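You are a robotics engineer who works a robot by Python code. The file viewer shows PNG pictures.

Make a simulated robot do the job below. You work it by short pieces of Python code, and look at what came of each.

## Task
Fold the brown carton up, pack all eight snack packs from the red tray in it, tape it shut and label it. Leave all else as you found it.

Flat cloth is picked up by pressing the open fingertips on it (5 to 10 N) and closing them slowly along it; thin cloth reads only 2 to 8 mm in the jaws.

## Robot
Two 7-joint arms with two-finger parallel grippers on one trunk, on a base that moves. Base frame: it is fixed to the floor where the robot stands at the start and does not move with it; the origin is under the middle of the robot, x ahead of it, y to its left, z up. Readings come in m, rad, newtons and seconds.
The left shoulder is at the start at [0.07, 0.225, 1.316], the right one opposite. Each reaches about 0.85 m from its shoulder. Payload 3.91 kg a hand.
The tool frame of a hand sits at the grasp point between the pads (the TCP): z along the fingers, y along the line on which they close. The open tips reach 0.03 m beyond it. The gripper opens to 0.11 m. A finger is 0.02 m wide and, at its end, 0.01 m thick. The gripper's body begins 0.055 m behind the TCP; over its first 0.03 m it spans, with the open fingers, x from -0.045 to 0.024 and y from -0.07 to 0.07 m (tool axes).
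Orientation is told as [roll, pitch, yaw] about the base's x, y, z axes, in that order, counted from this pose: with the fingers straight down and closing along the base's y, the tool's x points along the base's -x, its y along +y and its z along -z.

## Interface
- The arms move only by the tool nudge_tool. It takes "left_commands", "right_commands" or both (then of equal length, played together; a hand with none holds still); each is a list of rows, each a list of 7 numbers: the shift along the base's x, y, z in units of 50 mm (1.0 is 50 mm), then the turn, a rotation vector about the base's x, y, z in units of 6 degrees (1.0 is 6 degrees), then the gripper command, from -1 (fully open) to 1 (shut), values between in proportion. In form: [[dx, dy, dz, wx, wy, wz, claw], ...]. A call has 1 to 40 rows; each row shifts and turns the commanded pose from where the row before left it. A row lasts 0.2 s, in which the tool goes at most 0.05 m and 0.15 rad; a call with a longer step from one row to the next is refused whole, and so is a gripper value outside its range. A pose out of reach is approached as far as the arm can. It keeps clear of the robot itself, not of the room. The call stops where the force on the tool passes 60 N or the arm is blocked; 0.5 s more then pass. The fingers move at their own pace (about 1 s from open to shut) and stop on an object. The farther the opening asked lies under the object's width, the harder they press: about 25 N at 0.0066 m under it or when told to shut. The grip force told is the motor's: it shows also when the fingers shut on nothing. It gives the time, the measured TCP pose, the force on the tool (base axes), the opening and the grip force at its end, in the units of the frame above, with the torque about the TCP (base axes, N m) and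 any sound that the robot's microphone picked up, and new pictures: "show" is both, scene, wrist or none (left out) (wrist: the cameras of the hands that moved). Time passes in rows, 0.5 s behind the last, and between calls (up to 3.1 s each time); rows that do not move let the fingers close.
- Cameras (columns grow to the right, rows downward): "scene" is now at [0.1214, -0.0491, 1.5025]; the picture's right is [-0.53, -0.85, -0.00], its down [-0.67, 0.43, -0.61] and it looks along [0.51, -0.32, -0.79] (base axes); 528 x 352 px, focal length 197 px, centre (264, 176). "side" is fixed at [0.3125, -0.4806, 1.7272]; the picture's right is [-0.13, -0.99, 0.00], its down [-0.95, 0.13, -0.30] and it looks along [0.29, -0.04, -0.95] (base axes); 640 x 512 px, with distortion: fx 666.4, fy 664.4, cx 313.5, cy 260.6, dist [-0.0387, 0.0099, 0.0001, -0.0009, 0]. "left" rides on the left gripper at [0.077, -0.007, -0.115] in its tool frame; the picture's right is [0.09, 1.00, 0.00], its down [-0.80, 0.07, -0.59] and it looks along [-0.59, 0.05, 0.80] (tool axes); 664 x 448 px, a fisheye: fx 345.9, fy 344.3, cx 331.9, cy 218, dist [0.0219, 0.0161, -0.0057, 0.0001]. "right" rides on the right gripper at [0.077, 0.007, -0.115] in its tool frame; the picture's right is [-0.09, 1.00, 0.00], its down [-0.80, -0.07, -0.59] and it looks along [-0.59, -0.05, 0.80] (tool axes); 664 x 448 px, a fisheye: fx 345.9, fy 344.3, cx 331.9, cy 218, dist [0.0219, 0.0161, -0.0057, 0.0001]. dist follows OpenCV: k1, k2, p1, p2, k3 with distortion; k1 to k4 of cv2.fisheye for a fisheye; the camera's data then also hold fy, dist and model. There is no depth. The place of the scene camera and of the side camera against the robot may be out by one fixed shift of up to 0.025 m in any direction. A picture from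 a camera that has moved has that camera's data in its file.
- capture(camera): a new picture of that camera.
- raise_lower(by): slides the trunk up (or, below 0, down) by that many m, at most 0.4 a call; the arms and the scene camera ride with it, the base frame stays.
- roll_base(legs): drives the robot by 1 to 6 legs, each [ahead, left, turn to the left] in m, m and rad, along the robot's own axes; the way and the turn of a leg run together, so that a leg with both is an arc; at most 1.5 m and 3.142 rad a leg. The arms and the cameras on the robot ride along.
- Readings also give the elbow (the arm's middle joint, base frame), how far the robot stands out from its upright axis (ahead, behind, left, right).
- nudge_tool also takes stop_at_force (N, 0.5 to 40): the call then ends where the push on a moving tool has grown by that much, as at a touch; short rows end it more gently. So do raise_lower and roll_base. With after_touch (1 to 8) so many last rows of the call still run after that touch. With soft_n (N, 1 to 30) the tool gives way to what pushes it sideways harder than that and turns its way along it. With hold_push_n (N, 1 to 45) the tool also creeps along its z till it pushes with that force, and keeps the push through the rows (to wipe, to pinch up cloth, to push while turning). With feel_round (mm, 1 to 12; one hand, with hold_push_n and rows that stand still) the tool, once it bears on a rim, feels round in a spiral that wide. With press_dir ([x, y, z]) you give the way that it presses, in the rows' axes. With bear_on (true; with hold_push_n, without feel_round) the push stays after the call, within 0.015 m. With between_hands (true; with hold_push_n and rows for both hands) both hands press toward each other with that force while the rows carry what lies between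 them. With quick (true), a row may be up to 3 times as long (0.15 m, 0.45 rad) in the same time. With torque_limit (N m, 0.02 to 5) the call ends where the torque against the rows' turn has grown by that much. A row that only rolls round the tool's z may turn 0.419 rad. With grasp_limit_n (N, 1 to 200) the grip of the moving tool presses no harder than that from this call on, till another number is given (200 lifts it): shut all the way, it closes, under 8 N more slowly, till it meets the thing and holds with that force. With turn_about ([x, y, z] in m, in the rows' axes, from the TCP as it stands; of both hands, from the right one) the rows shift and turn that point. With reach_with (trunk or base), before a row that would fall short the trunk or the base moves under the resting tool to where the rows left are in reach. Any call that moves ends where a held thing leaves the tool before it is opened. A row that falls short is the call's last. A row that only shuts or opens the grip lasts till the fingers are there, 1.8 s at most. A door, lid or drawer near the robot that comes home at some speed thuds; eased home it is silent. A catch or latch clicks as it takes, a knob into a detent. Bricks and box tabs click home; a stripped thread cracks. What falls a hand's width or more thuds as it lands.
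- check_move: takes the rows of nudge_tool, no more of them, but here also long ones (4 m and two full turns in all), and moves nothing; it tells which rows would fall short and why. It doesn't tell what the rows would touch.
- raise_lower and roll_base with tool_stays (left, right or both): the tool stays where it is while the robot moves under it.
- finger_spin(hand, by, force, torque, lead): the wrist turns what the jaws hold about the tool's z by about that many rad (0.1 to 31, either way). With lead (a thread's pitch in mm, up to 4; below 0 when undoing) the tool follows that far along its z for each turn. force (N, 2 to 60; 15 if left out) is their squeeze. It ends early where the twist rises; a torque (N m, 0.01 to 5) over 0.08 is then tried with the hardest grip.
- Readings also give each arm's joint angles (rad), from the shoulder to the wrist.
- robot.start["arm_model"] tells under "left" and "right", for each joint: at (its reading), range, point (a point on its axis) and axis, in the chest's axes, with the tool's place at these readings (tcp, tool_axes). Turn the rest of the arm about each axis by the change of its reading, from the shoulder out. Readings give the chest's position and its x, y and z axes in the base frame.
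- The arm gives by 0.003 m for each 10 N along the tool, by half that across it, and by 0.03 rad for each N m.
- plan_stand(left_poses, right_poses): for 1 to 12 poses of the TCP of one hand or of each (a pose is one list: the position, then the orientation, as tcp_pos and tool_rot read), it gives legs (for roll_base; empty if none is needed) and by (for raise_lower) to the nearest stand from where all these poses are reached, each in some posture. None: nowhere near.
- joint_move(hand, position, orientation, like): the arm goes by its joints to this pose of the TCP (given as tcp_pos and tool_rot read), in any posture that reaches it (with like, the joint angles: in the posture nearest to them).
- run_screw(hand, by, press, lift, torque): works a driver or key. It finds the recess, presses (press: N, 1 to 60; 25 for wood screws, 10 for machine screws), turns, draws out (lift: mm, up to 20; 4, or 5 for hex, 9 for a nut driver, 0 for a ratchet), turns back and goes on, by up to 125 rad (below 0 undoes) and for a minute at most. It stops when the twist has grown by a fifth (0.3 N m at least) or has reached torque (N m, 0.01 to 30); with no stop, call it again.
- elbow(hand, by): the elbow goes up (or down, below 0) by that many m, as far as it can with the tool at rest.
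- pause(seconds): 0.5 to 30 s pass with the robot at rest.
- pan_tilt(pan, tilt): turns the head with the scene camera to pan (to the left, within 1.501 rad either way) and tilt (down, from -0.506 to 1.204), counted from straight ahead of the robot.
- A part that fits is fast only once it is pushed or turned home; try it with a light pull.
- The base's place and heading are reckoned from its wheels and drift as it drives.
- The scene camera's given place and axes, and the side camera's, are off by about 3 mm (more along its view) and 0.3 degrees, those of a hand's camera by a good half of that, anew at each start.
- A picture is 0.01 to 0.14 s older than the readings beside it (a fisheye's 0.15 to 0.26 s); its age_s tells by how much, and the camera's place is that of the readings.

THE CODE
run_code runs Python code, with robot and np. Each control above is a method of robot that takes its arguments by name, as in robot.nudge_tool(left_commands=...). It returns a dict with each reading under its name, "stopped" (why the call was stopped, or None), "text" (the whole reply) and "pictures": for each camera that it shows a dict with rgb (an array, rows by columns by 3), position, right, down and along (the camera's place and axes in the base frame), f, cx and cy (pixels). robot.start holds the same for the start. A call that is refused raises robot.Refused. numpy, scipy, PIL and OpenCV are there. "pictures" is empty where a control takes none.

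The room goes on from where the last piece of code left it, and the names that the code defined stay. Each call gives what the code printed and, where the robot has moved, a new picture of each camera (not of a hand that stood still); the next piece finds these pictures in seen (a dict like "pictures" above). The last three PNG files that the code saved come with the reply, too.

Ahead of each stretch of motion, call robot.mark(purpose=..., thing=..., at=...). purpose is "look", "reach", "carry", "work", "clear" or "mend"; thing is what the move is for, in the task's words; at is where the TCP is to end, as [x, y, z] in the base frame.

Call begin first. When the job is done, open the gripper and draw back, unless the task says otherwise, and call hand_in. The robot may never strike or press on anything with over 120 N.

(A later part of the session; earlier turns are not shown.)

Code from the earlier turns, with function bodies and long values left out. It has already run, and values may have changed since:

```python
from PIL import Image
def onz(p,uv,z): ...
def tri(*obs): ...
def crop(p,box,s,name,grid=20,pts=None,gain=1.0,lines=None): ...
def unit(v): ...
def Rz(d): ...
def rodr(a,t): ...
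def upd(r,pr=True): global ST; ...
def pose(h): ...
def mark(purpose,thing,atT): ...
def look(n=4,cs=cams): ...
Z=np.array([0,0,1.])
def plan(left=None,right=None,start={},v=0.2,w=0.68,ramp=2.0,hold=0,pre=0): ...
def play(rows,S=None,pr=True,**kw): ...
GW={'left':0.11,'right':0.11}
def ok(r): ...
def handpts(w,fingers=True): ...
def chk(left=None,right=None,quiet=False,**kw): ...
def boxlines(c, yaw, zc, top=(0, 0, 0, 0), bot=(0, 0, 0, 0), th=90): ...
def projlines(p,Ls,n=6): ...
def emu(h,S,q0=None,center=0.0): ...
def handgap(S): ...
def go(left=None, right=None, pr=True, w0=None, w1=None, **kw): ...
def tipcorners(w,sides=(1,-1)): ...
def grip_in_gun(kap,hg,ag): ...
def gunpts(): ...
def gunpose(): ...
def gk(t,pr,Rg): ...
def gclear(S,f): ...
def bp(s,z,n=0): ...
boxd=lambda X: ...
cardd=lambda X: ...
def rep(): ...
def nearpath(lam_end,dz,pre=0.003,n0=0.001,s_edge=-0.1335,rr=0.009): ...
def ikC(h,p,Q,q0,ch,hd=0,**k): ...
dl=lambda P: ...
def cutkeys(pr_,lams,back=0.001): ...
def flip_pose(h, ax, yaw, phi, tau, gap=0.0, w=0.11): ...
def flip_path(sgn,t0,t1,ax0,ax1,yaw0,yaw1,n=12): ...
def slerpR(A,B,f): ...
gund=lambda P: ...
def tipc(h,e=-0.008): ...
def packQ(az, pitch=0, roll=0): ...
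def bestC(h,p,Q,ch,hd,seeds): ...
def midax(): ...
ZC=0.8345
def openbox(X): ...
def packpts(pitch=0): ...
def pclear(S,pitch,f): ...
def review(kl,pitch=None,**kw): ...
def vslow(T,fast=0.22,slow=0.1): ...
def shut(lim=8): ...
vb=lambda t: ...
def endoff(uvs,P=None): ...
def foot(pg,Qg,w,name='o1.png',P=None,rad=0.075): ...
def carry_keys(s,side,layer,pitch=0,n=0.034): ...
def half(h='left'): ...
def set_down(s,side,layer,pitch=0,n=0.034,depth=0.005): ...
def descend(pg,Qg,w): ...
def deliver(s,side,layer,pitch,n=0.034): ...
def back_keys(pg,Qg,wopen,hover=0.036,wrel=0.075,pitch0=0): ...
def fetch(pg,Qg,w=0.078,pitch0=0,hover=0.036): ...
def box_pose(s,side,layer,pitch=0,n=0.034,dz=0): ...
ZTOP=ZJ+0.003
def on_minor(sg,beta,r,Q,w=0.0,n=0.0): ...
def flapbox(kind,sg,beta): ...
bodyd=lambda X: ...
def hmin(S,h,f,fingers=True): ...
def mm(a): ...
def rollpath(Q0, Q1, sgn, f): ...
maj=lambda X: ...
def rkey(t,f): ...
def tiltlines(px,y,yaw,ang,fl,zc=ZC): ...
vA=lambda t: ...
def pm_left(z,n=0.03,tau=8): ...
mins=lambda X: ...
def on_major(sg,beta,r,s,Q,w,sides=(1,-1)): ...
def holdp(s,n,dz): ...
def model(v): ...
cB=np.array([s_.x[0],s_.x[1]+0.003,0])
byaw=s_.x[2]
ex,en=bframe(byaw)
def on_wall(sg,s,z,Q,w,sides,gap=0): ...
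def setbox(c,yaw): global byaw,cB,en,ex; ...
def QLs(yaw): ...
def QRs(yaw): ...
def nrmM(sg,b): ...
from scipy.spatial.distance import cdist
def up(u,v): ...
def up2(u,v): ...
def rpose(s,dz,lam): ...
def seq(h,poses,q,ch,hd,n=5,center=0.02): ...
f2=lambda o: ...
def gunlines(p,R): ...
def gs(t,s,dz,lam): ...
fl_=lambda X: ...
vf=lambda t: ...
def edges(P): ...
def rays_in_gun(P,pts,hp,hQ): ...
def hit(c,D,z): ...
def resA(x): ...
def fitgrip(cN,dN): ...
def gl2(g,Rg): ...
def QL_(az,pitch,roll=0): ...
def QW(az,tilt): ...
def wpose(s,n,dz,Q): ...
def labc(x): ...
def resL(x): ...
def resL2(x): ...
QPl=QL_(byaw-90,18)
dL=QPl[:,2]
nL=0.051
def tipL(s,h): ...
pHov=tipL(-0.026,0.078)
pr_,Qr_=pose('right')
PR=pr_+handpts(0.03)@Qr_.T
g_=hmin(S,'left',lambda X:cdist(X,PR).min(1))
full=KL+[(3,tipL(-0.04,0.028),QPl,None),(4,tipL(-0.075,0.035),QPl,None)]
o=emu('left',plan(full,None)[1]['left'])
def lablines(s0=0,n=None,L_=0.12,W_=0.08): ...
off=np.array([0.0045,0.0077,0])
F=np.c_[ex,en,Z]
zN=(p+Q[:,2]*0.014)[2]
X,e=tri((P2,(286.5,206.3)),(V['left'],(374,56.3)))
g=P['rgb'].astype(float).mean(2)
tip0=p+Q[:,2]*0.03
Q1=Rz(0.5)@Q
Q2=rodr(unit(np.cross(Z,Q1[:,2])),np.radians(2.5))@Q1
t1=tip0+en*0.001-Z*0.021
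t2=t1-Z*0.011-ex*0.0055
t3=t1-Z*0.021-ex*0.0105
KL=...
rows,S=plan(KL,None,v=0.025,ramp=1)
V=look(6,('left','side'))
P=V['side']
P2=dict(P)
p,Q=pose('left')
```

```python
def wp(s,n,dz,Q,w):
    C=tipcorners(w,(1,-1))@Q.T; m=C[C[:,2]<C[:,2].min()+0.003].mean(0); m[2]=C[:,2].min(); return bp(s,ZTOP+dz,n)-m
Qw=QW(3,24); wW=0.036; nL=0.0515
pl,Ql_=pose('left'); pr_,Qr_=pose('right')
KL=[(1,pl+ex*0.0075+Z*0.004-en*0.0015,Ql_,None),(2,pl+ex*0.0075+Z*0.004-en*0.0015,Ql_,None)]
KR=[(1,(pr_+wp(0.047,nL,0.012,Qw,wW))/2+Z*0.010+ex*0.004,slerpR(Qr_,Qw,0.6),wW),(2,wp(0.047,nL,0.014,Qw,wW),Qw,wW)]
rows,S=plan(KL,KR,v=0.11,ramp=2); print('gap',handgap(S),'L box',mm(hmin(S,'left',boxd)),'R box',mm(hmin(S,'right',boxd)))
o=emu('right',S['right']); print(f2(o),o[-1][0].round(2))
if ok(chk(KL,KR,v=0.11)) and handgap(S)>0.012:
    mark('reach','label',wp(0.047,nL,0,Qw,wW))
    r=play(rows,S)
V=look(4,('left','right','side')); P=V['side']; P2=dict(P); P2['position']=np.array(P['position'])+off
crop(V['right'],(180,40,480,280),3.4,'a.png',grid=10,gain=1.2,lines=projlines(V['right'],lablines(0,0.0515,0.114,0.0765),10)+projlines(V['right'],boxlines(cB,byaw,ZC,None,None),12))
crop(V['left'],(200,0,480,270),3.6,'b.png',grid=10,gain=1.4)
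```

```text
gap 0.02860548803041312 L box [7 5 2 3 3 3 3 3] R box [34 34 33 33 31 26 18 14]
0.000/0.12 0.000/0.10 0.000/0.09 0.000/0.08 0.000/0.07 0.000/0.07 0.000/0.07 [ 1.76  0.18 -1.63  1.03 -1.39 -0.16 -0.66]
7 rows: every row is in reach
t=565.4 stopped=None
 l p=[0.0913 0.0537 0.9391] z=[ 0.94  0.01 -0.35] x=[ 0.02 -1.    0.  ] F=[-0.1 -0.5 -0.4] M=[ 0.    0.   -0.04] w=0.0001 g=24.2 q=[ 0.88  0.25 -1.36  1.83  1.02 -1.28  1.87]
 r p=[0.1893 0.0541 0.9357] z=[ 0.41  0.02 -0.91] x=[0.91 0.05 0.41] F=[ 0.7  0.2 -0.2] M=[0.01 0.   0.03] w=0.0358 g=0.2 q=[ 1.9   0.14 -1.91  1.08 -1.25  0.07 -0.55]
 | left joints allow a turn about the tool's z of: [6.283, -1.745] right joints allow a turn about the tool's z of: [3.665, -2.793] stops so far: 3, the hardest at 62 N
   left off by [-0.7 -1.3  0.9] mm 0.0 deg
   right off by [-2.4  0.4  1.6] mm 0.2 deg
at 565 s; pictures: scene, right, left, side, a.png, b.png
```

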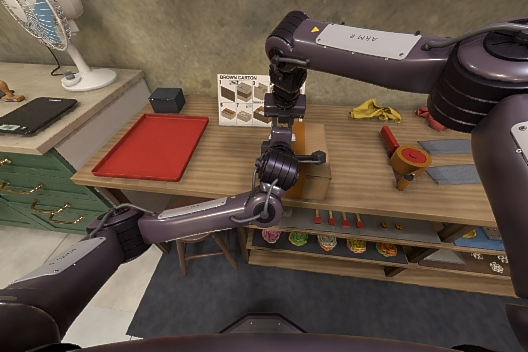

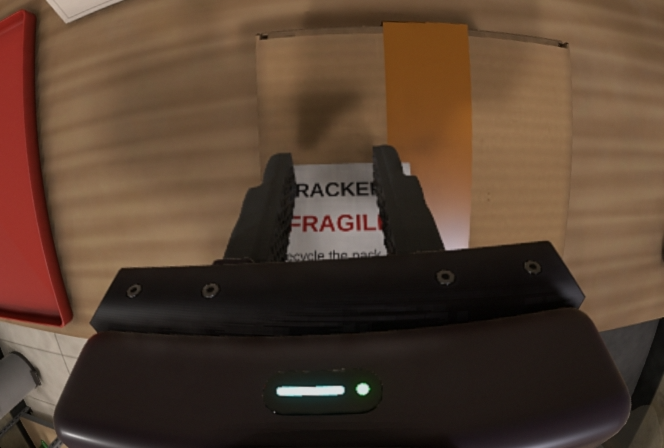

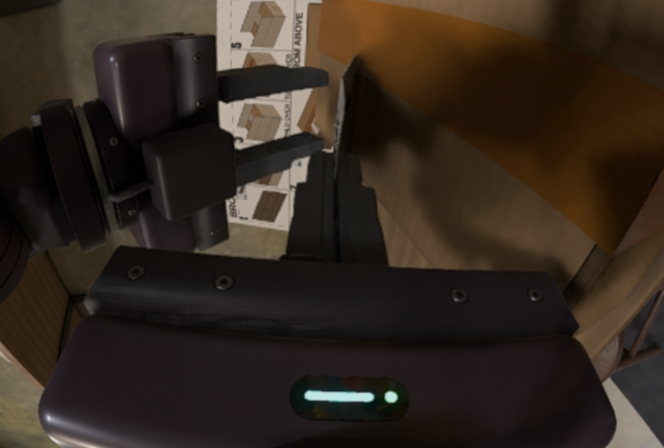

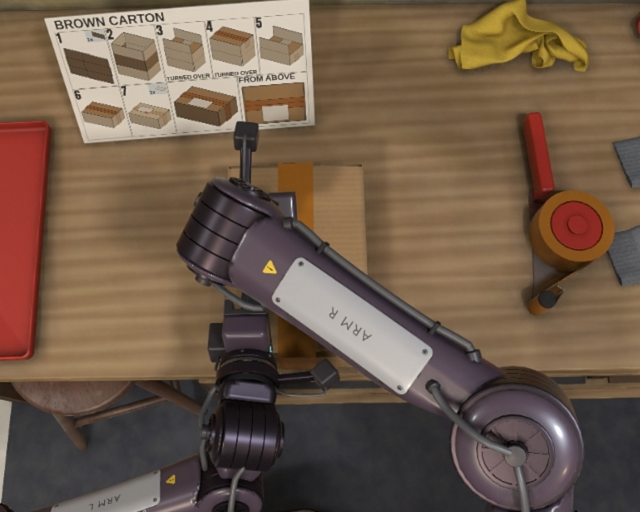

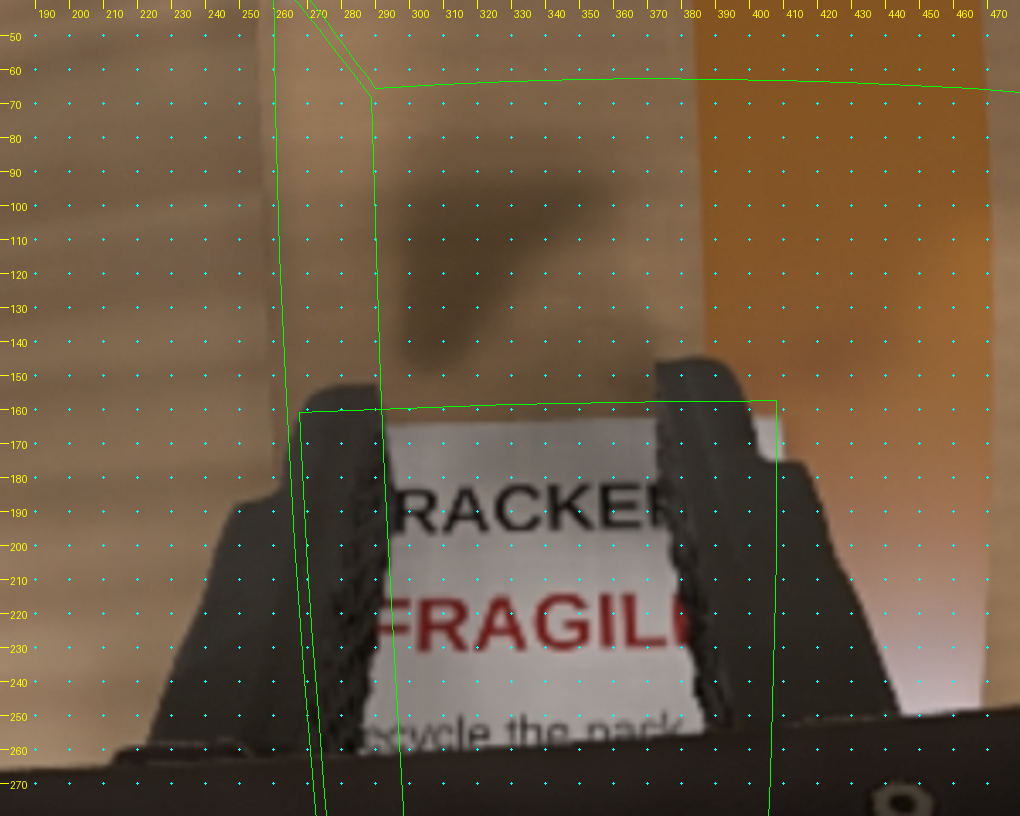

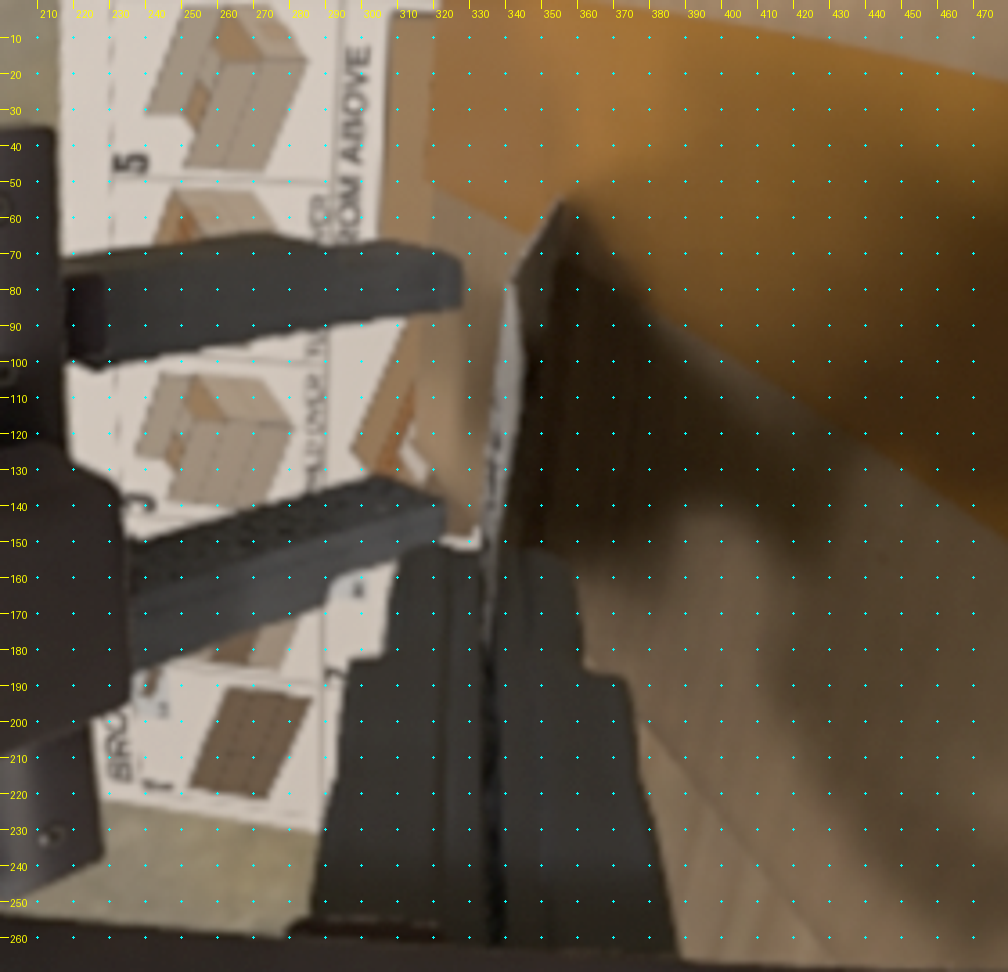

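```python
pl,Ql_=pose('left'); pr_,Qr_=pose('right')
KL=[(1,pl+ex*0.0018-Z*0.0015,Ql_,None),(2,pl+ex*0.0018-Z*0.0015,Ql_,None)]
KR=[(2,pr_+ex*0.0015-Z*0.0205,Qr_,None)]
mark('work','label',KR[-1][1])
r=go(KL,KR,v=0.018,ramp=1,stop_at_force=8)
print('right dz',mm(pose('right')[0]-wp(0.047,nL,0,Qw,wW)))
V=look(4,('left','right'))
crop(V['right'],(180,40,480,280),3.4,'a.png',grid=10,gain=1.2,lines=projlines(V['right'],lablines(0,0.0515,0.114,0.0765),10))
crop(V['left'],(200,0,480,270),3.6,'b.png',grid=10,gain=1.6)
```

```text
t=567.4 stopped=stopped in row 6 (right hand): the force on the tool changed by as much as was asked; the commanded pose now lies on the row's line, as far along as the tool got
 l p=[0.0947 0.0539 0.9355] z=[ 0.94  0.01 -0.35] x=[ 0.01 -1.    0.01] F=[ 0.9 -0.  -0.3] M=[-0.02 -0.   -0.02] w=0.0001 g=24.5 q=[ 0.86  0.25 -1.35  1.82  0.99 -1.26  1.88]
 r p=[0.1911 0.0547 0.9188] z=[ 0.41  0.02 -0.91] x=[0.91 0.05 0.41] F=[-0.3 -0.4  2.4] M=[0.07 0.01 0.  ] w=0.0358 g=0.0 q=[ 1.88  0.15 -1.92  1.08 -1.23  0.05 -0.54]
 | left joints allow a turn about the tool's z of: [6.283, -1.745] right joints allow a turn about the tool's z of: [3.665, -2.793] stops so far: 3, the hardest at 62 N stopped in row 6 (right hand): the force on the tool changed by as much as was asked; the commanded pose now lies on the row's line, as far along as the tool got
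right dz [-1  1 -1]
at 567 s; pictures: scene, right, side, a.png, b.png
```

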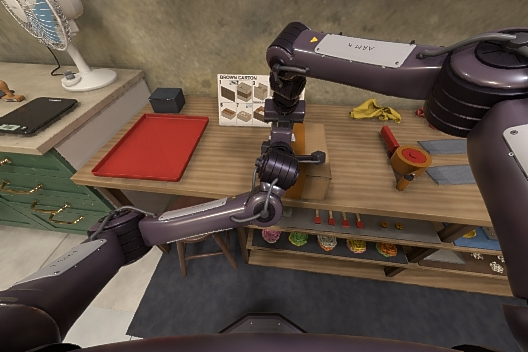

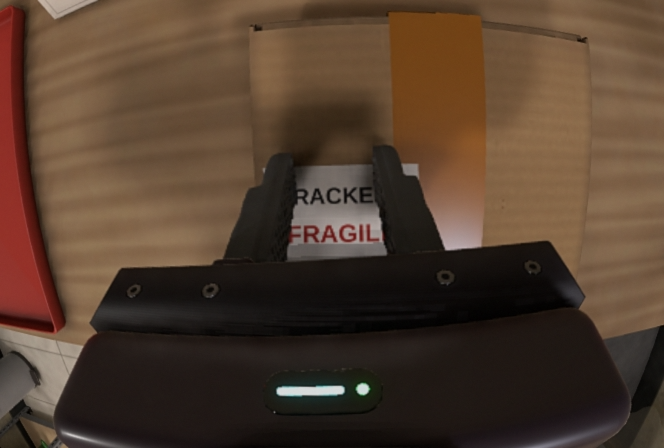

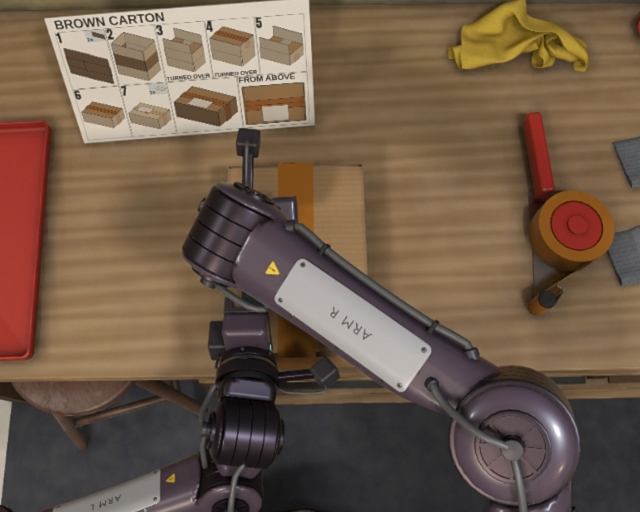

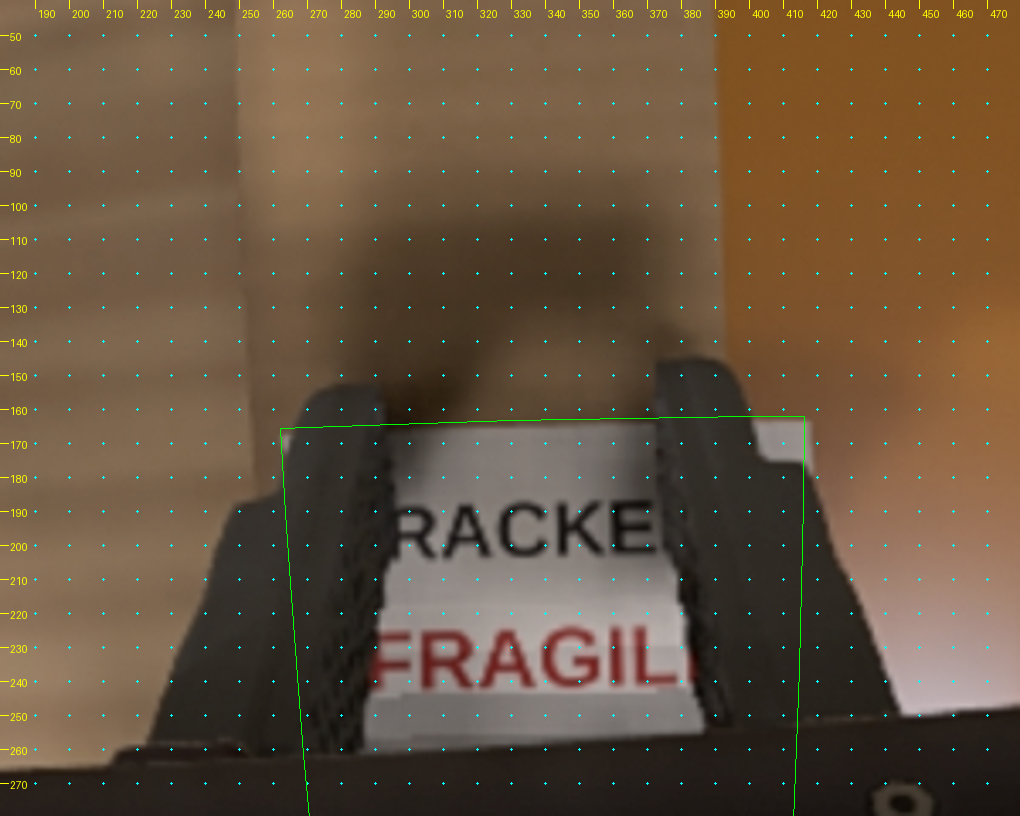

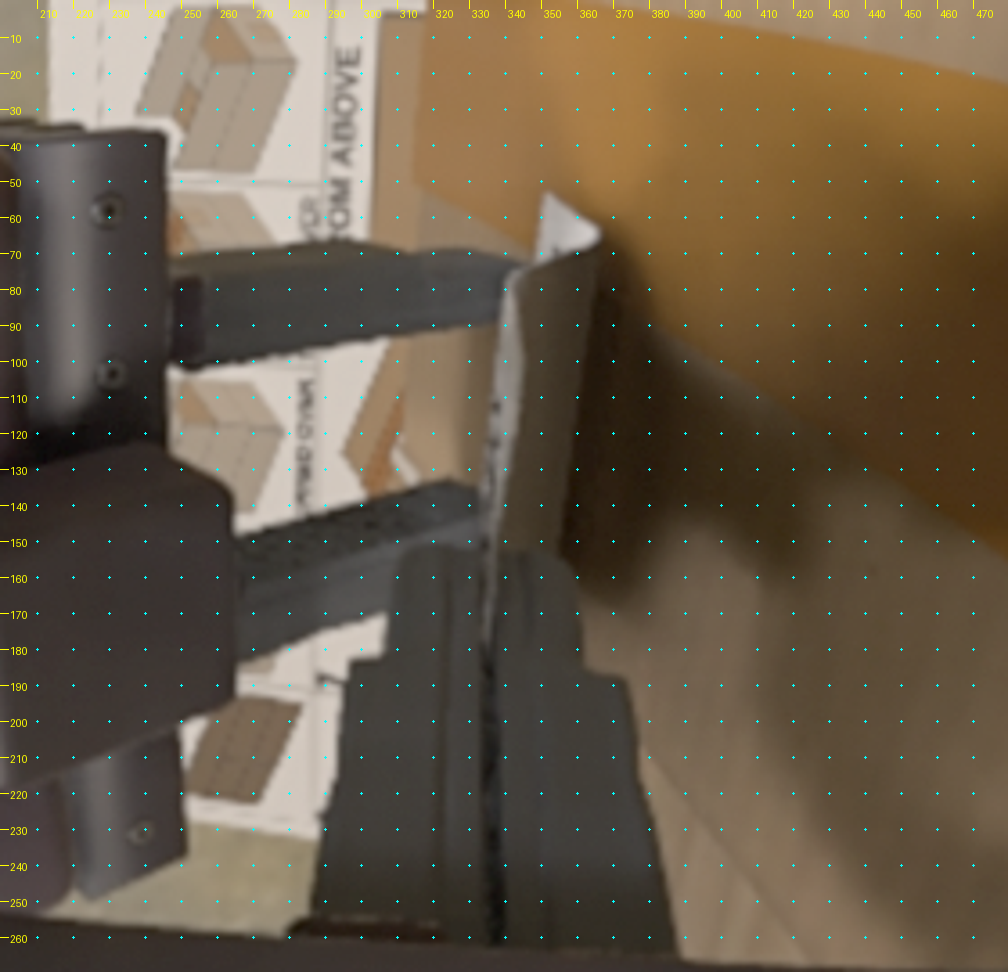

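```python
pl,Ql_=pose('left'); pr_,Qr_=pose('right')
pRest=np.array([0.02,0.29,1.02]); QRest=QL_(-5,22)
KL=[(1,pl-ex*0.018+Z*0.002,Ql_,0.014),(2,pl-ex*0.046+Z*0.008,Ql_,0.016),(3,pl-ex*0.062+en*0.05+Z*0.04,Ql_,0.035),(4.5,pRest,QRest,0.07)]
KR=[(1,pr_-Z*0.001,Qr_,None),(4.5,pr_-Z*0.001,Qr_,None)]
vf=lambda t:0.05 if t<2 else 0.18
GW['left']=0.014
rows,S=plan(KL,KR,v=vf,ramp=1.5); print(handgap(S),mm(hmin(S,'left',boxd)))
o=emu('left',S['left']); print(f2(o))
if ok(chk(KL,KR,v=vf)):
    mark('clear','label',pRest)
    r=go(KL,KR,v=vf,ramp=1.5,w0={'left':0.014})
else: GW['left']=0.0
V=look(4,('left','right','scene'))
crop(V['scene'],(245,95,345,205),8,'a.png',grid=0,gain=1.2)
```

```text
0.010882152319724267 [  0   3  12  22  24  26  37  50  64  88 116 147 178 200]
0.000/0.41 0.000/0.34 0.000/0.25 0.000/0.16 0.000/0.08 0.000/0.03 0.000/0.01 0.000/0.01 0.000/0.07 0.000/0.17 0.000/0.13 0.000/0.10 0.000/0.03
13 rows: left hand would fall short: row 12, 13 (row 12: the arm would meet the robot's body; short by 0.027 m and 0.017 rad; another posture of the arm reaches the last pose; with reach_with the robot looks for a place from which the rows are in reach)
at 567 s; pictures: scene, side, a.png
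```

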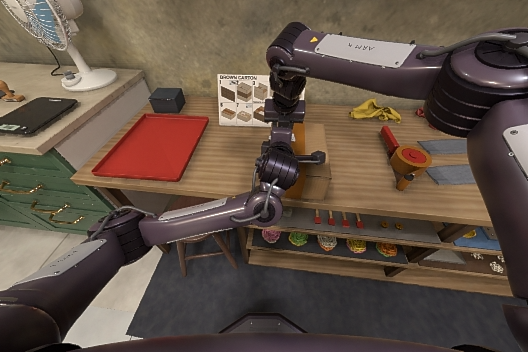

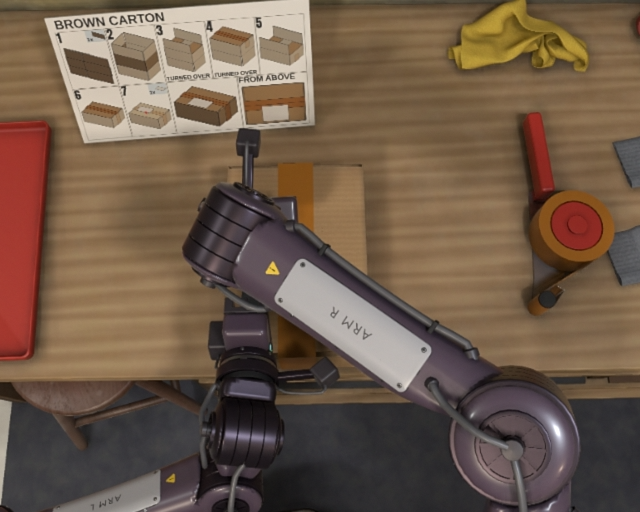

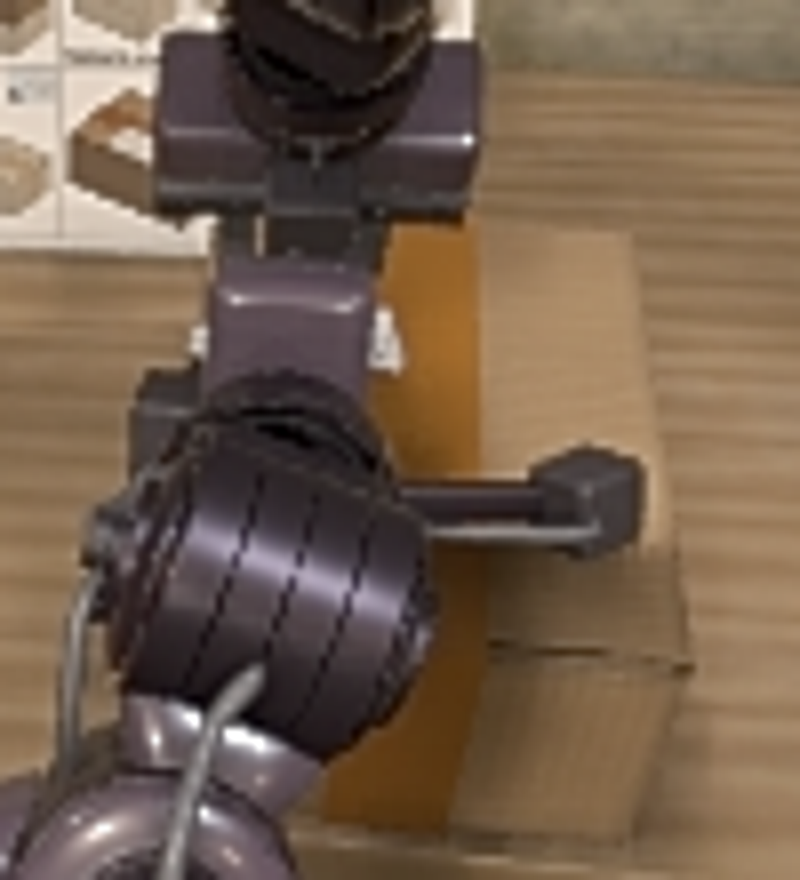

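```python
pRest=np.array([0.085,0.29,1.0]); QRest=QL_(-25,22)
KL=[(1,pl-ex*0.018+Z*0.002,Ql_,0.014),(2,pl-ex*0.044+Z*0.007,Rz(-2)@Ql_,0.016),(3,pl-ex*0.05+en*0.06+Z*0.03,Rz(-11)@Ql_,0.035),(4.5,pRest,QRest,0.075)]
GW['left']=0.014
rows,S=plan(KL,KR,v=vf,ramp=1.5); print(handgap(S),mm(hmin(S,'left',boxd)))
o=emu('left',S['left']); print(f2(o))
if ok(chk(KL,KR,v=vf)):
    mark('clear','label',pRest)
    r=go(KL,KR,v=vf,ramp=1.5,w0={'left':0.014})
else: GW['left']=0.0
V=look(4,('left','right','scene'))
crop(V['scene'],(245,95,345,205),8,'a.png',grid=0,gain=1.2)
```

```text
0.010816960249464122 [  0   3  12  21  24  25  32  40  54  79 108 138 169 190]
0.000/0.41 0.000/0.34 0.000/0.27 0.000/0.21 0.000/0.18 0.000/0.41 0.000/0.30 0.000/0.25 0.000/0.10 0.000/0.07 0.000/0.18 0.000/0.10 0.000/0.06
13 rows: every row is in reach
t=571.8 stopped=None
 l p=[0.0857 0.2891 1.0026] z=[ 0.84 -0.39 -0.37] x=[-0.42 -0.91 -0.  ] F=[-0.2 -0.  -0.7] M=[ 0.   -0.03 -0.02] w=0.0754 g=0.1 q=[ 0.52  0.26  0.25  1.94 -1.45 -0.7   2.63]
 r p=[0.1921 0.0531 0.916 ] z=[ 0.41  0.02 -0.91] x=[0.91 0.05 0.41] F=[0.4 0.1 0.8] M=[ 0.01 -0.02 -0.03] w=0.0358 g=0.1 q=[ 1.87  0.15 -1.92  1.08 -1.23  0.05 -0.54]
 | left joints allow a turn about the tool's z of: [6.109, -0.349] right joints allow a turn about the tool's z of: [3.665, -2.793] stops so far: 3, the hardest at 62 N
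   left off by [ 0.7 -0.9  2.6] mm 0.2 deg
   right off by [ 1.1 -1.6 -1.8] mm 0.2 deg
at 575 s; pictures: scene, left, side, a.png
```

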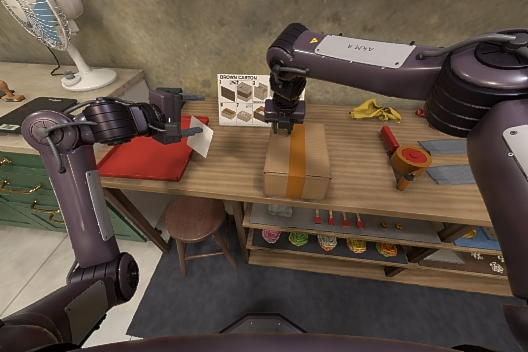

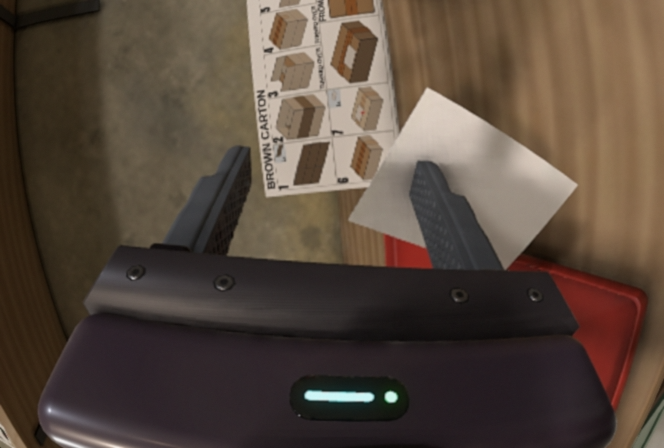

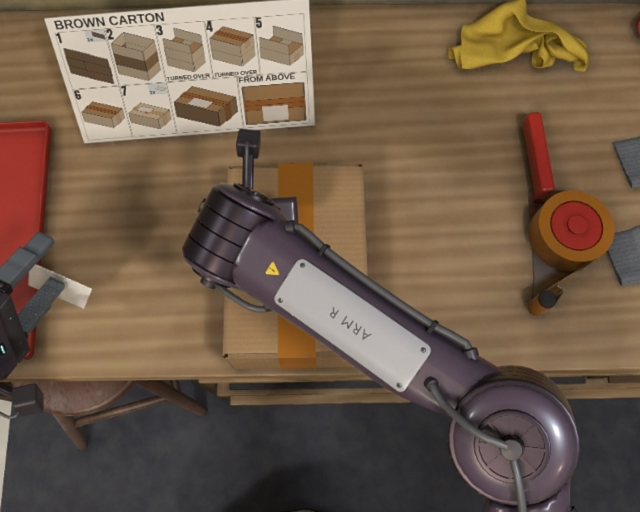

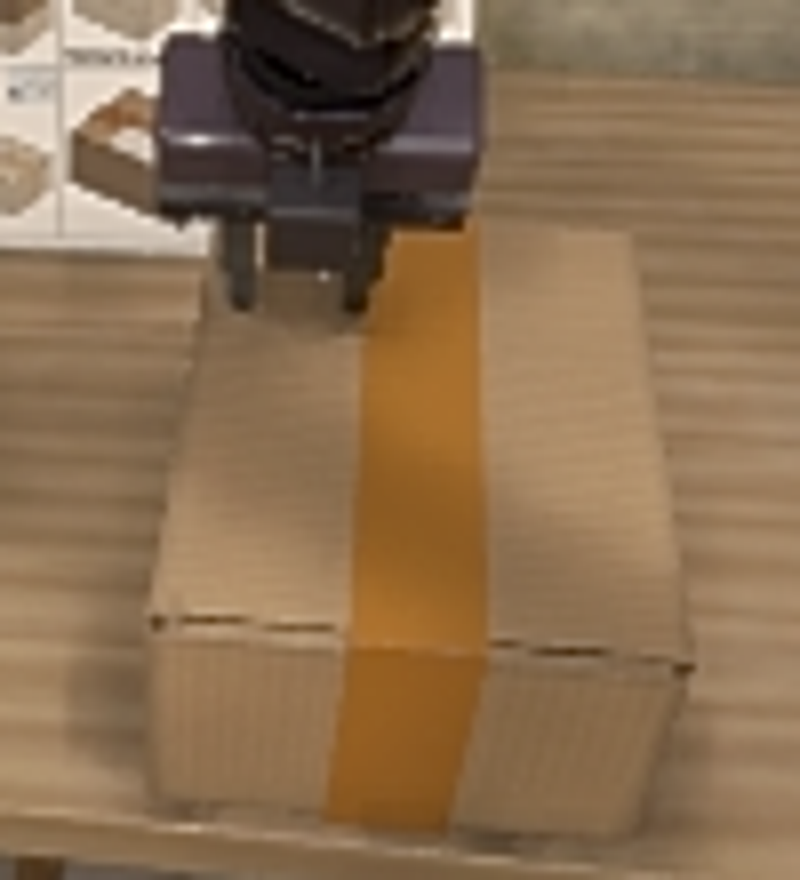

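```python
V=look(4,('left','side','scene','right'))
crop(V['left'],(320,60,620,300),3.6,'a.png',grid=20,gain=1.3)
crop(V['side'],(0,215,130,345),8,'b.png',grid=10,gain=1.3)
crop(V['scene'],(160,100,230,170),14,'c.png',grid=5,gain=1.3)
print(np.abs(V['left']['rgb'].astype(int)-seen['left']['rgb'].astype(int))[60:300,320:620].mean())
print(r['text'])
```

```text
17.81940277777778
clock: 571.8
left_tcp_pos: [0.5382, -0.182, 1.0026]
left_tool_rot: [-1.187, -0.002, 1.027]
left_force: [-0.2, 0.0, -0.7]
left_wrist_torque: [0.0, -0.03, -0.02]
left_grip_width: 0.0754
left_grip_force: 0.1
left_joint angles: [0.522, 0.262, 0.251, 1.936, -1.452, -0.696, 2.628]
left_elbow: [0.1753, -0.0733, 0.8564]
right_tcp_pos: [0.6181, -0.4283, 0.916]
right_tool_rot: [0.003, 0.419, 3.087]
right_force: [0.4, 0.1, 0.8]
right_wrist_torque: [0.01, -0.02, -0.03]
right_grip_width: 0.0358
right_grip_force: 0.1
right_joint angles: [1.874, 0.148, -1.915, 1.084, -1.225, 0.049, -0.543]
right_elbow: [0.3132, -0.6266, 1.1768]
left joints allow a turn about the tool's z of: [6.109, -0.349]
right joints allow a turn about the tool's z of: [3.665, -2.793]
trunk travel left (down, up): [-0.59, 0.35]
robot x, y, heading: [-0.0477, -0.3805, 0.018]
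stands out: [0.707, 0.266, 0.406, 0.329]
chest position: [-0.0518, -0.3808, 1.097]
chest axes: [[0.9999, 0.016, 0.0023], [-0.016, 0.9999, -0.0002], [-0.0023, 0.0002, 1.0]]
head pan, tilt: [0.002, 0.85]
stops so far: 3, the hardest at 62 N
at 578 s; pictures: a.png, b.png, c.png
```

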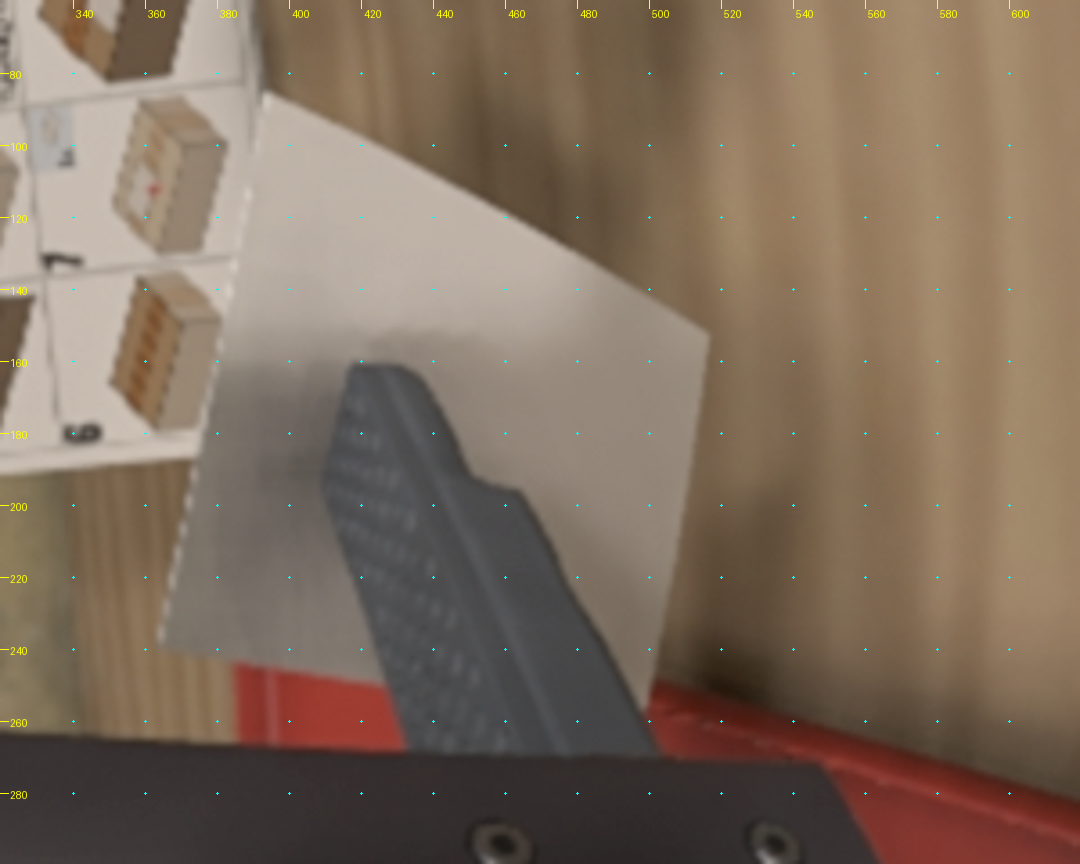

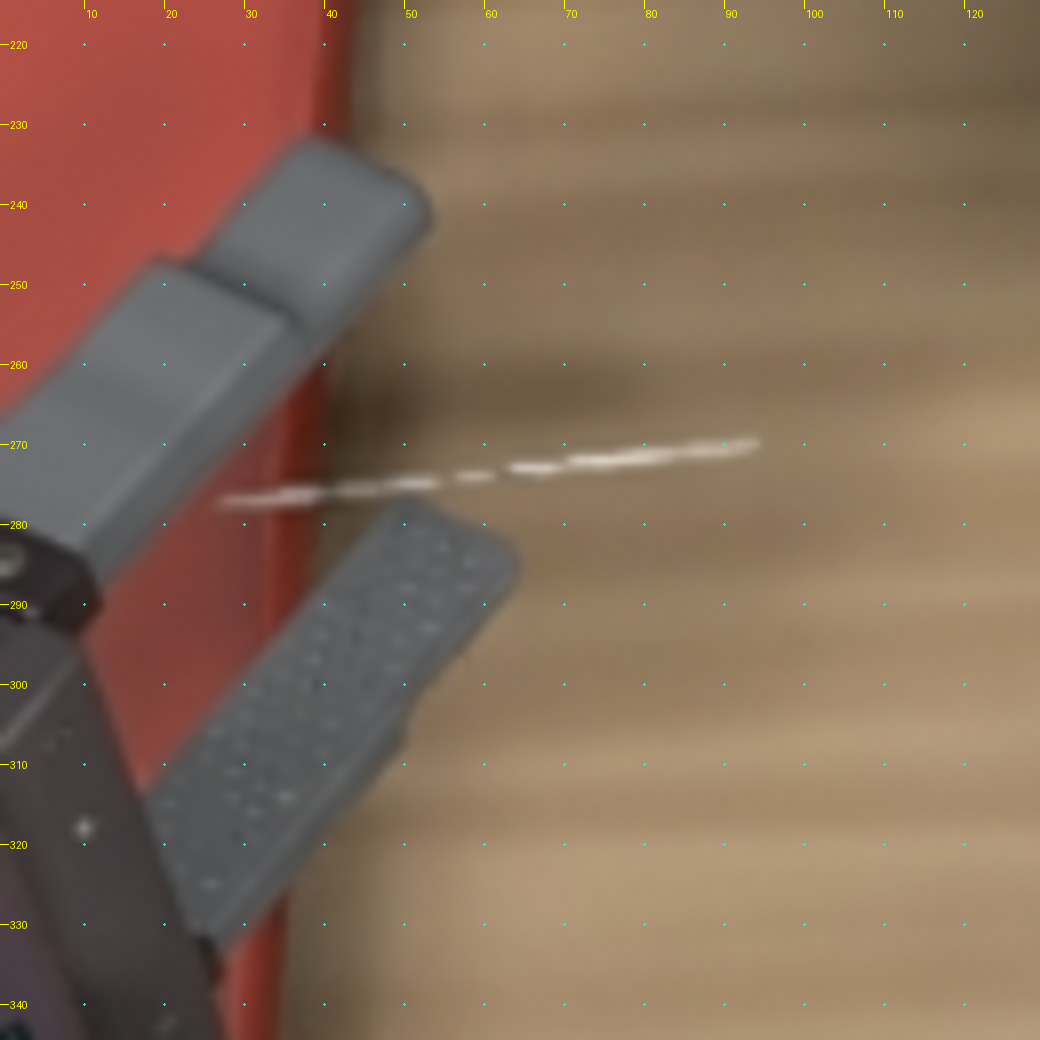

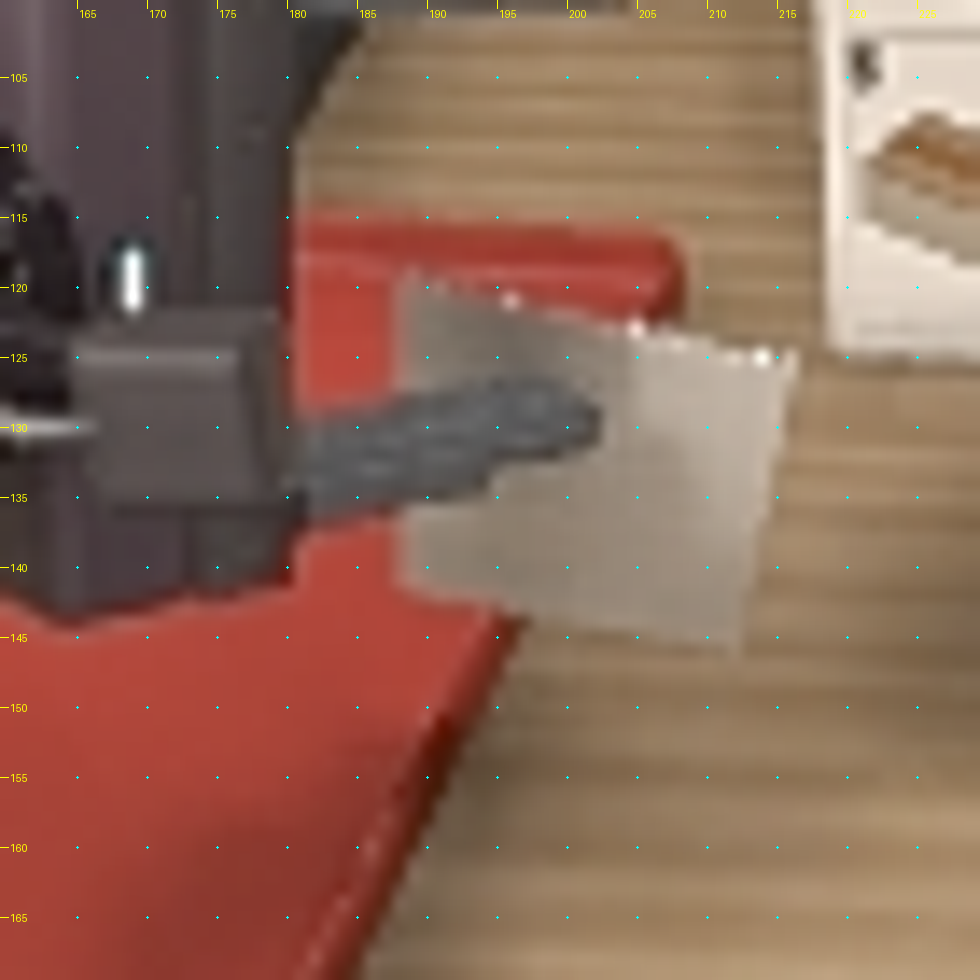

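```python
p,Q=pose('left')
lc={'TR':(393.5,85),'BR':(517,152.5),'TL':(364,239)}; sc={'TR':(216.6,124.6),'BR':(212.2,146.2),'TL':(187.8,118.8),'BL':(187.8,141.5)}
X={}
for k in lc: X[k],e=tri((V['left'],lc[k]),(V['scene'],sc[k])); print(k,X[k],e)
print('top',np.linalg.norm(X['TR']-X['TL']),'side',np.linalg.norm(X['TR']-X['BR']))
cor=p+Q@[-0.01,0.0377,0.03]; print('finger corner',cor.round(4))
u=unit(X['TL']-X['TR']); v=unit(X['BR']-X['TR']); print(u.round(2),v.round(2),u@v,'corner in label',((cor-X['TR'])@np.c_[u,v,np.cross(u,v)]).round(4))
V2=look(2,('left','side','scene'))
crop(V2['left'],(320,60,620,300),3,'a.png',grid=20,gain=1.3)
crop(V2['scene'],(160,100,230,170),10,'c.png',grid=5,gain=1.3)
```

```text
TR [0.1164 0.2372 0.953 ] [[-5.6, 0.8], [0.1, 1.1]]
BR [0.1123 0.2723 0.8671] [[-12.3, -8.0], [-1.9, 2.3]]
TL [0.1036 0.3117 0.9784] [[2.0, -1.7], [-0.3, -0.4]]
top 0.07974490579341104 side 0.0928850364698211
finger corner [0.1024 0.2925 0.9564]
[-0.16  0.93  0.32] [-0.04  0.38 -0.92] 0.06555459544311396 corner in label [0.0551 0.0184 0.0048]
at 578 s; pictures: a.png, c.png
```

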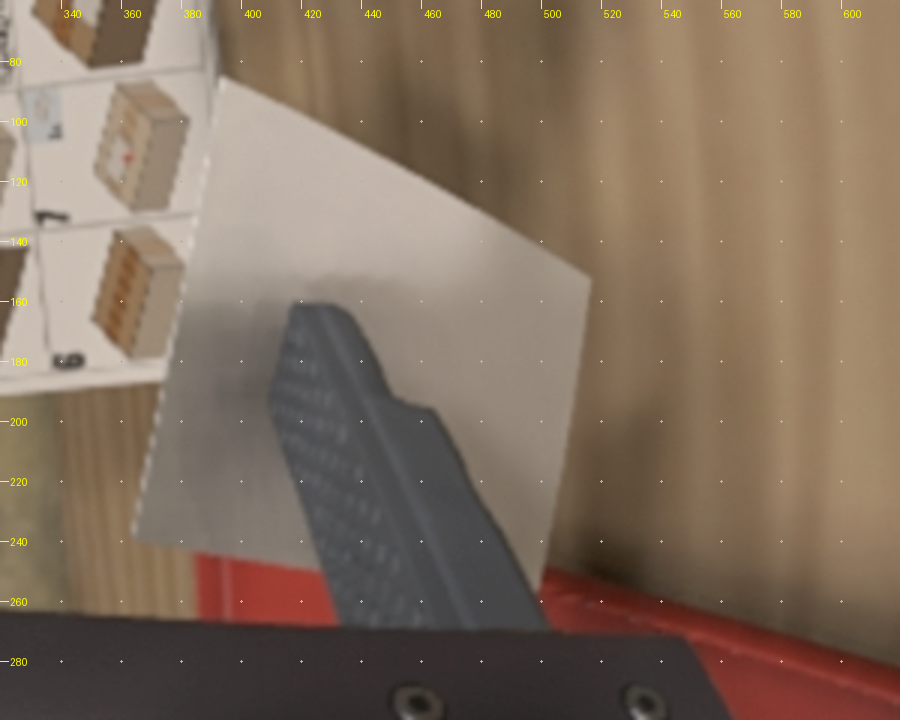

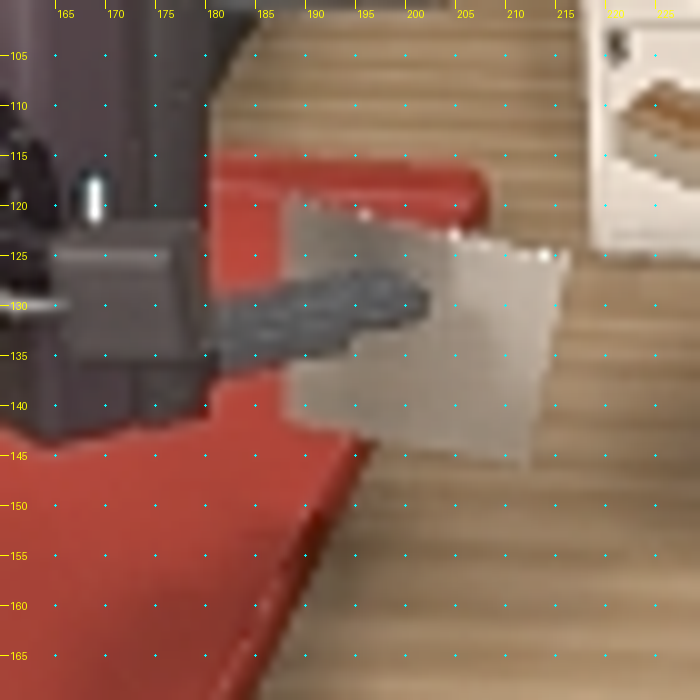

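```python
r=upd(robot.pause(seconds=3.0))
Va=look(2,('left','side','scene'))
r=upd(robot.pause(seconds=0.7),pr=False)
V=look(2,('left','side','scene'))
a=np.hstack([Va['left']['rgb'][40:300,320:620],V['left']['rgb'][40:300,320:620]]); Image.fromarray(a).resize((1500,650),Image.BICUBIC).save('a.png')
a=np.hstack([Va['side']['rgb'][215:345,0:130],V['side']['rgb'][215:345,0:130]]); Image.fromarray(a).resize((1300,650),Image.BICUBIC).save('b.png')
a=np.hstack([Va['scene']['rgb'][100:170,160:230],V['scene']['rgb'][100:170,160:230]]); Image.fromarray(a).resize((1260,630),Image.BICUBIC).save('c.png')
```

```text
t=581.0 stopped=None
 l p=[0.0857 0.289  1.0024] z=[ 0.84 -0.39 -0.37] x=[-0.42 -0.91 -0.  ] F=[ 0.1 -0.4 -0.4] M=[ 0.01  0.   -0.02] w=0.0754 g=0.1 q=[ 0.52  0.26  0.25  1.94 -1.45 -0.7   2.63]
 r p=[0.1921 0.0533 0.9159] z=[ 0.41  0.02 -0.91] x=[0.91 0.05 0.41] F=[-0.3 -0.1  0.8] M=[-0.02 -0.02  0.03] w=0.0358 g=0.1 q=[ 1.87  0.15 -1.92  1.08 -1.23  0.05 -0.54]
 | stops so far: 3, the hardest at 62 N
at 582 s; pictures: scene, side, a.png, b.png, c.png
```

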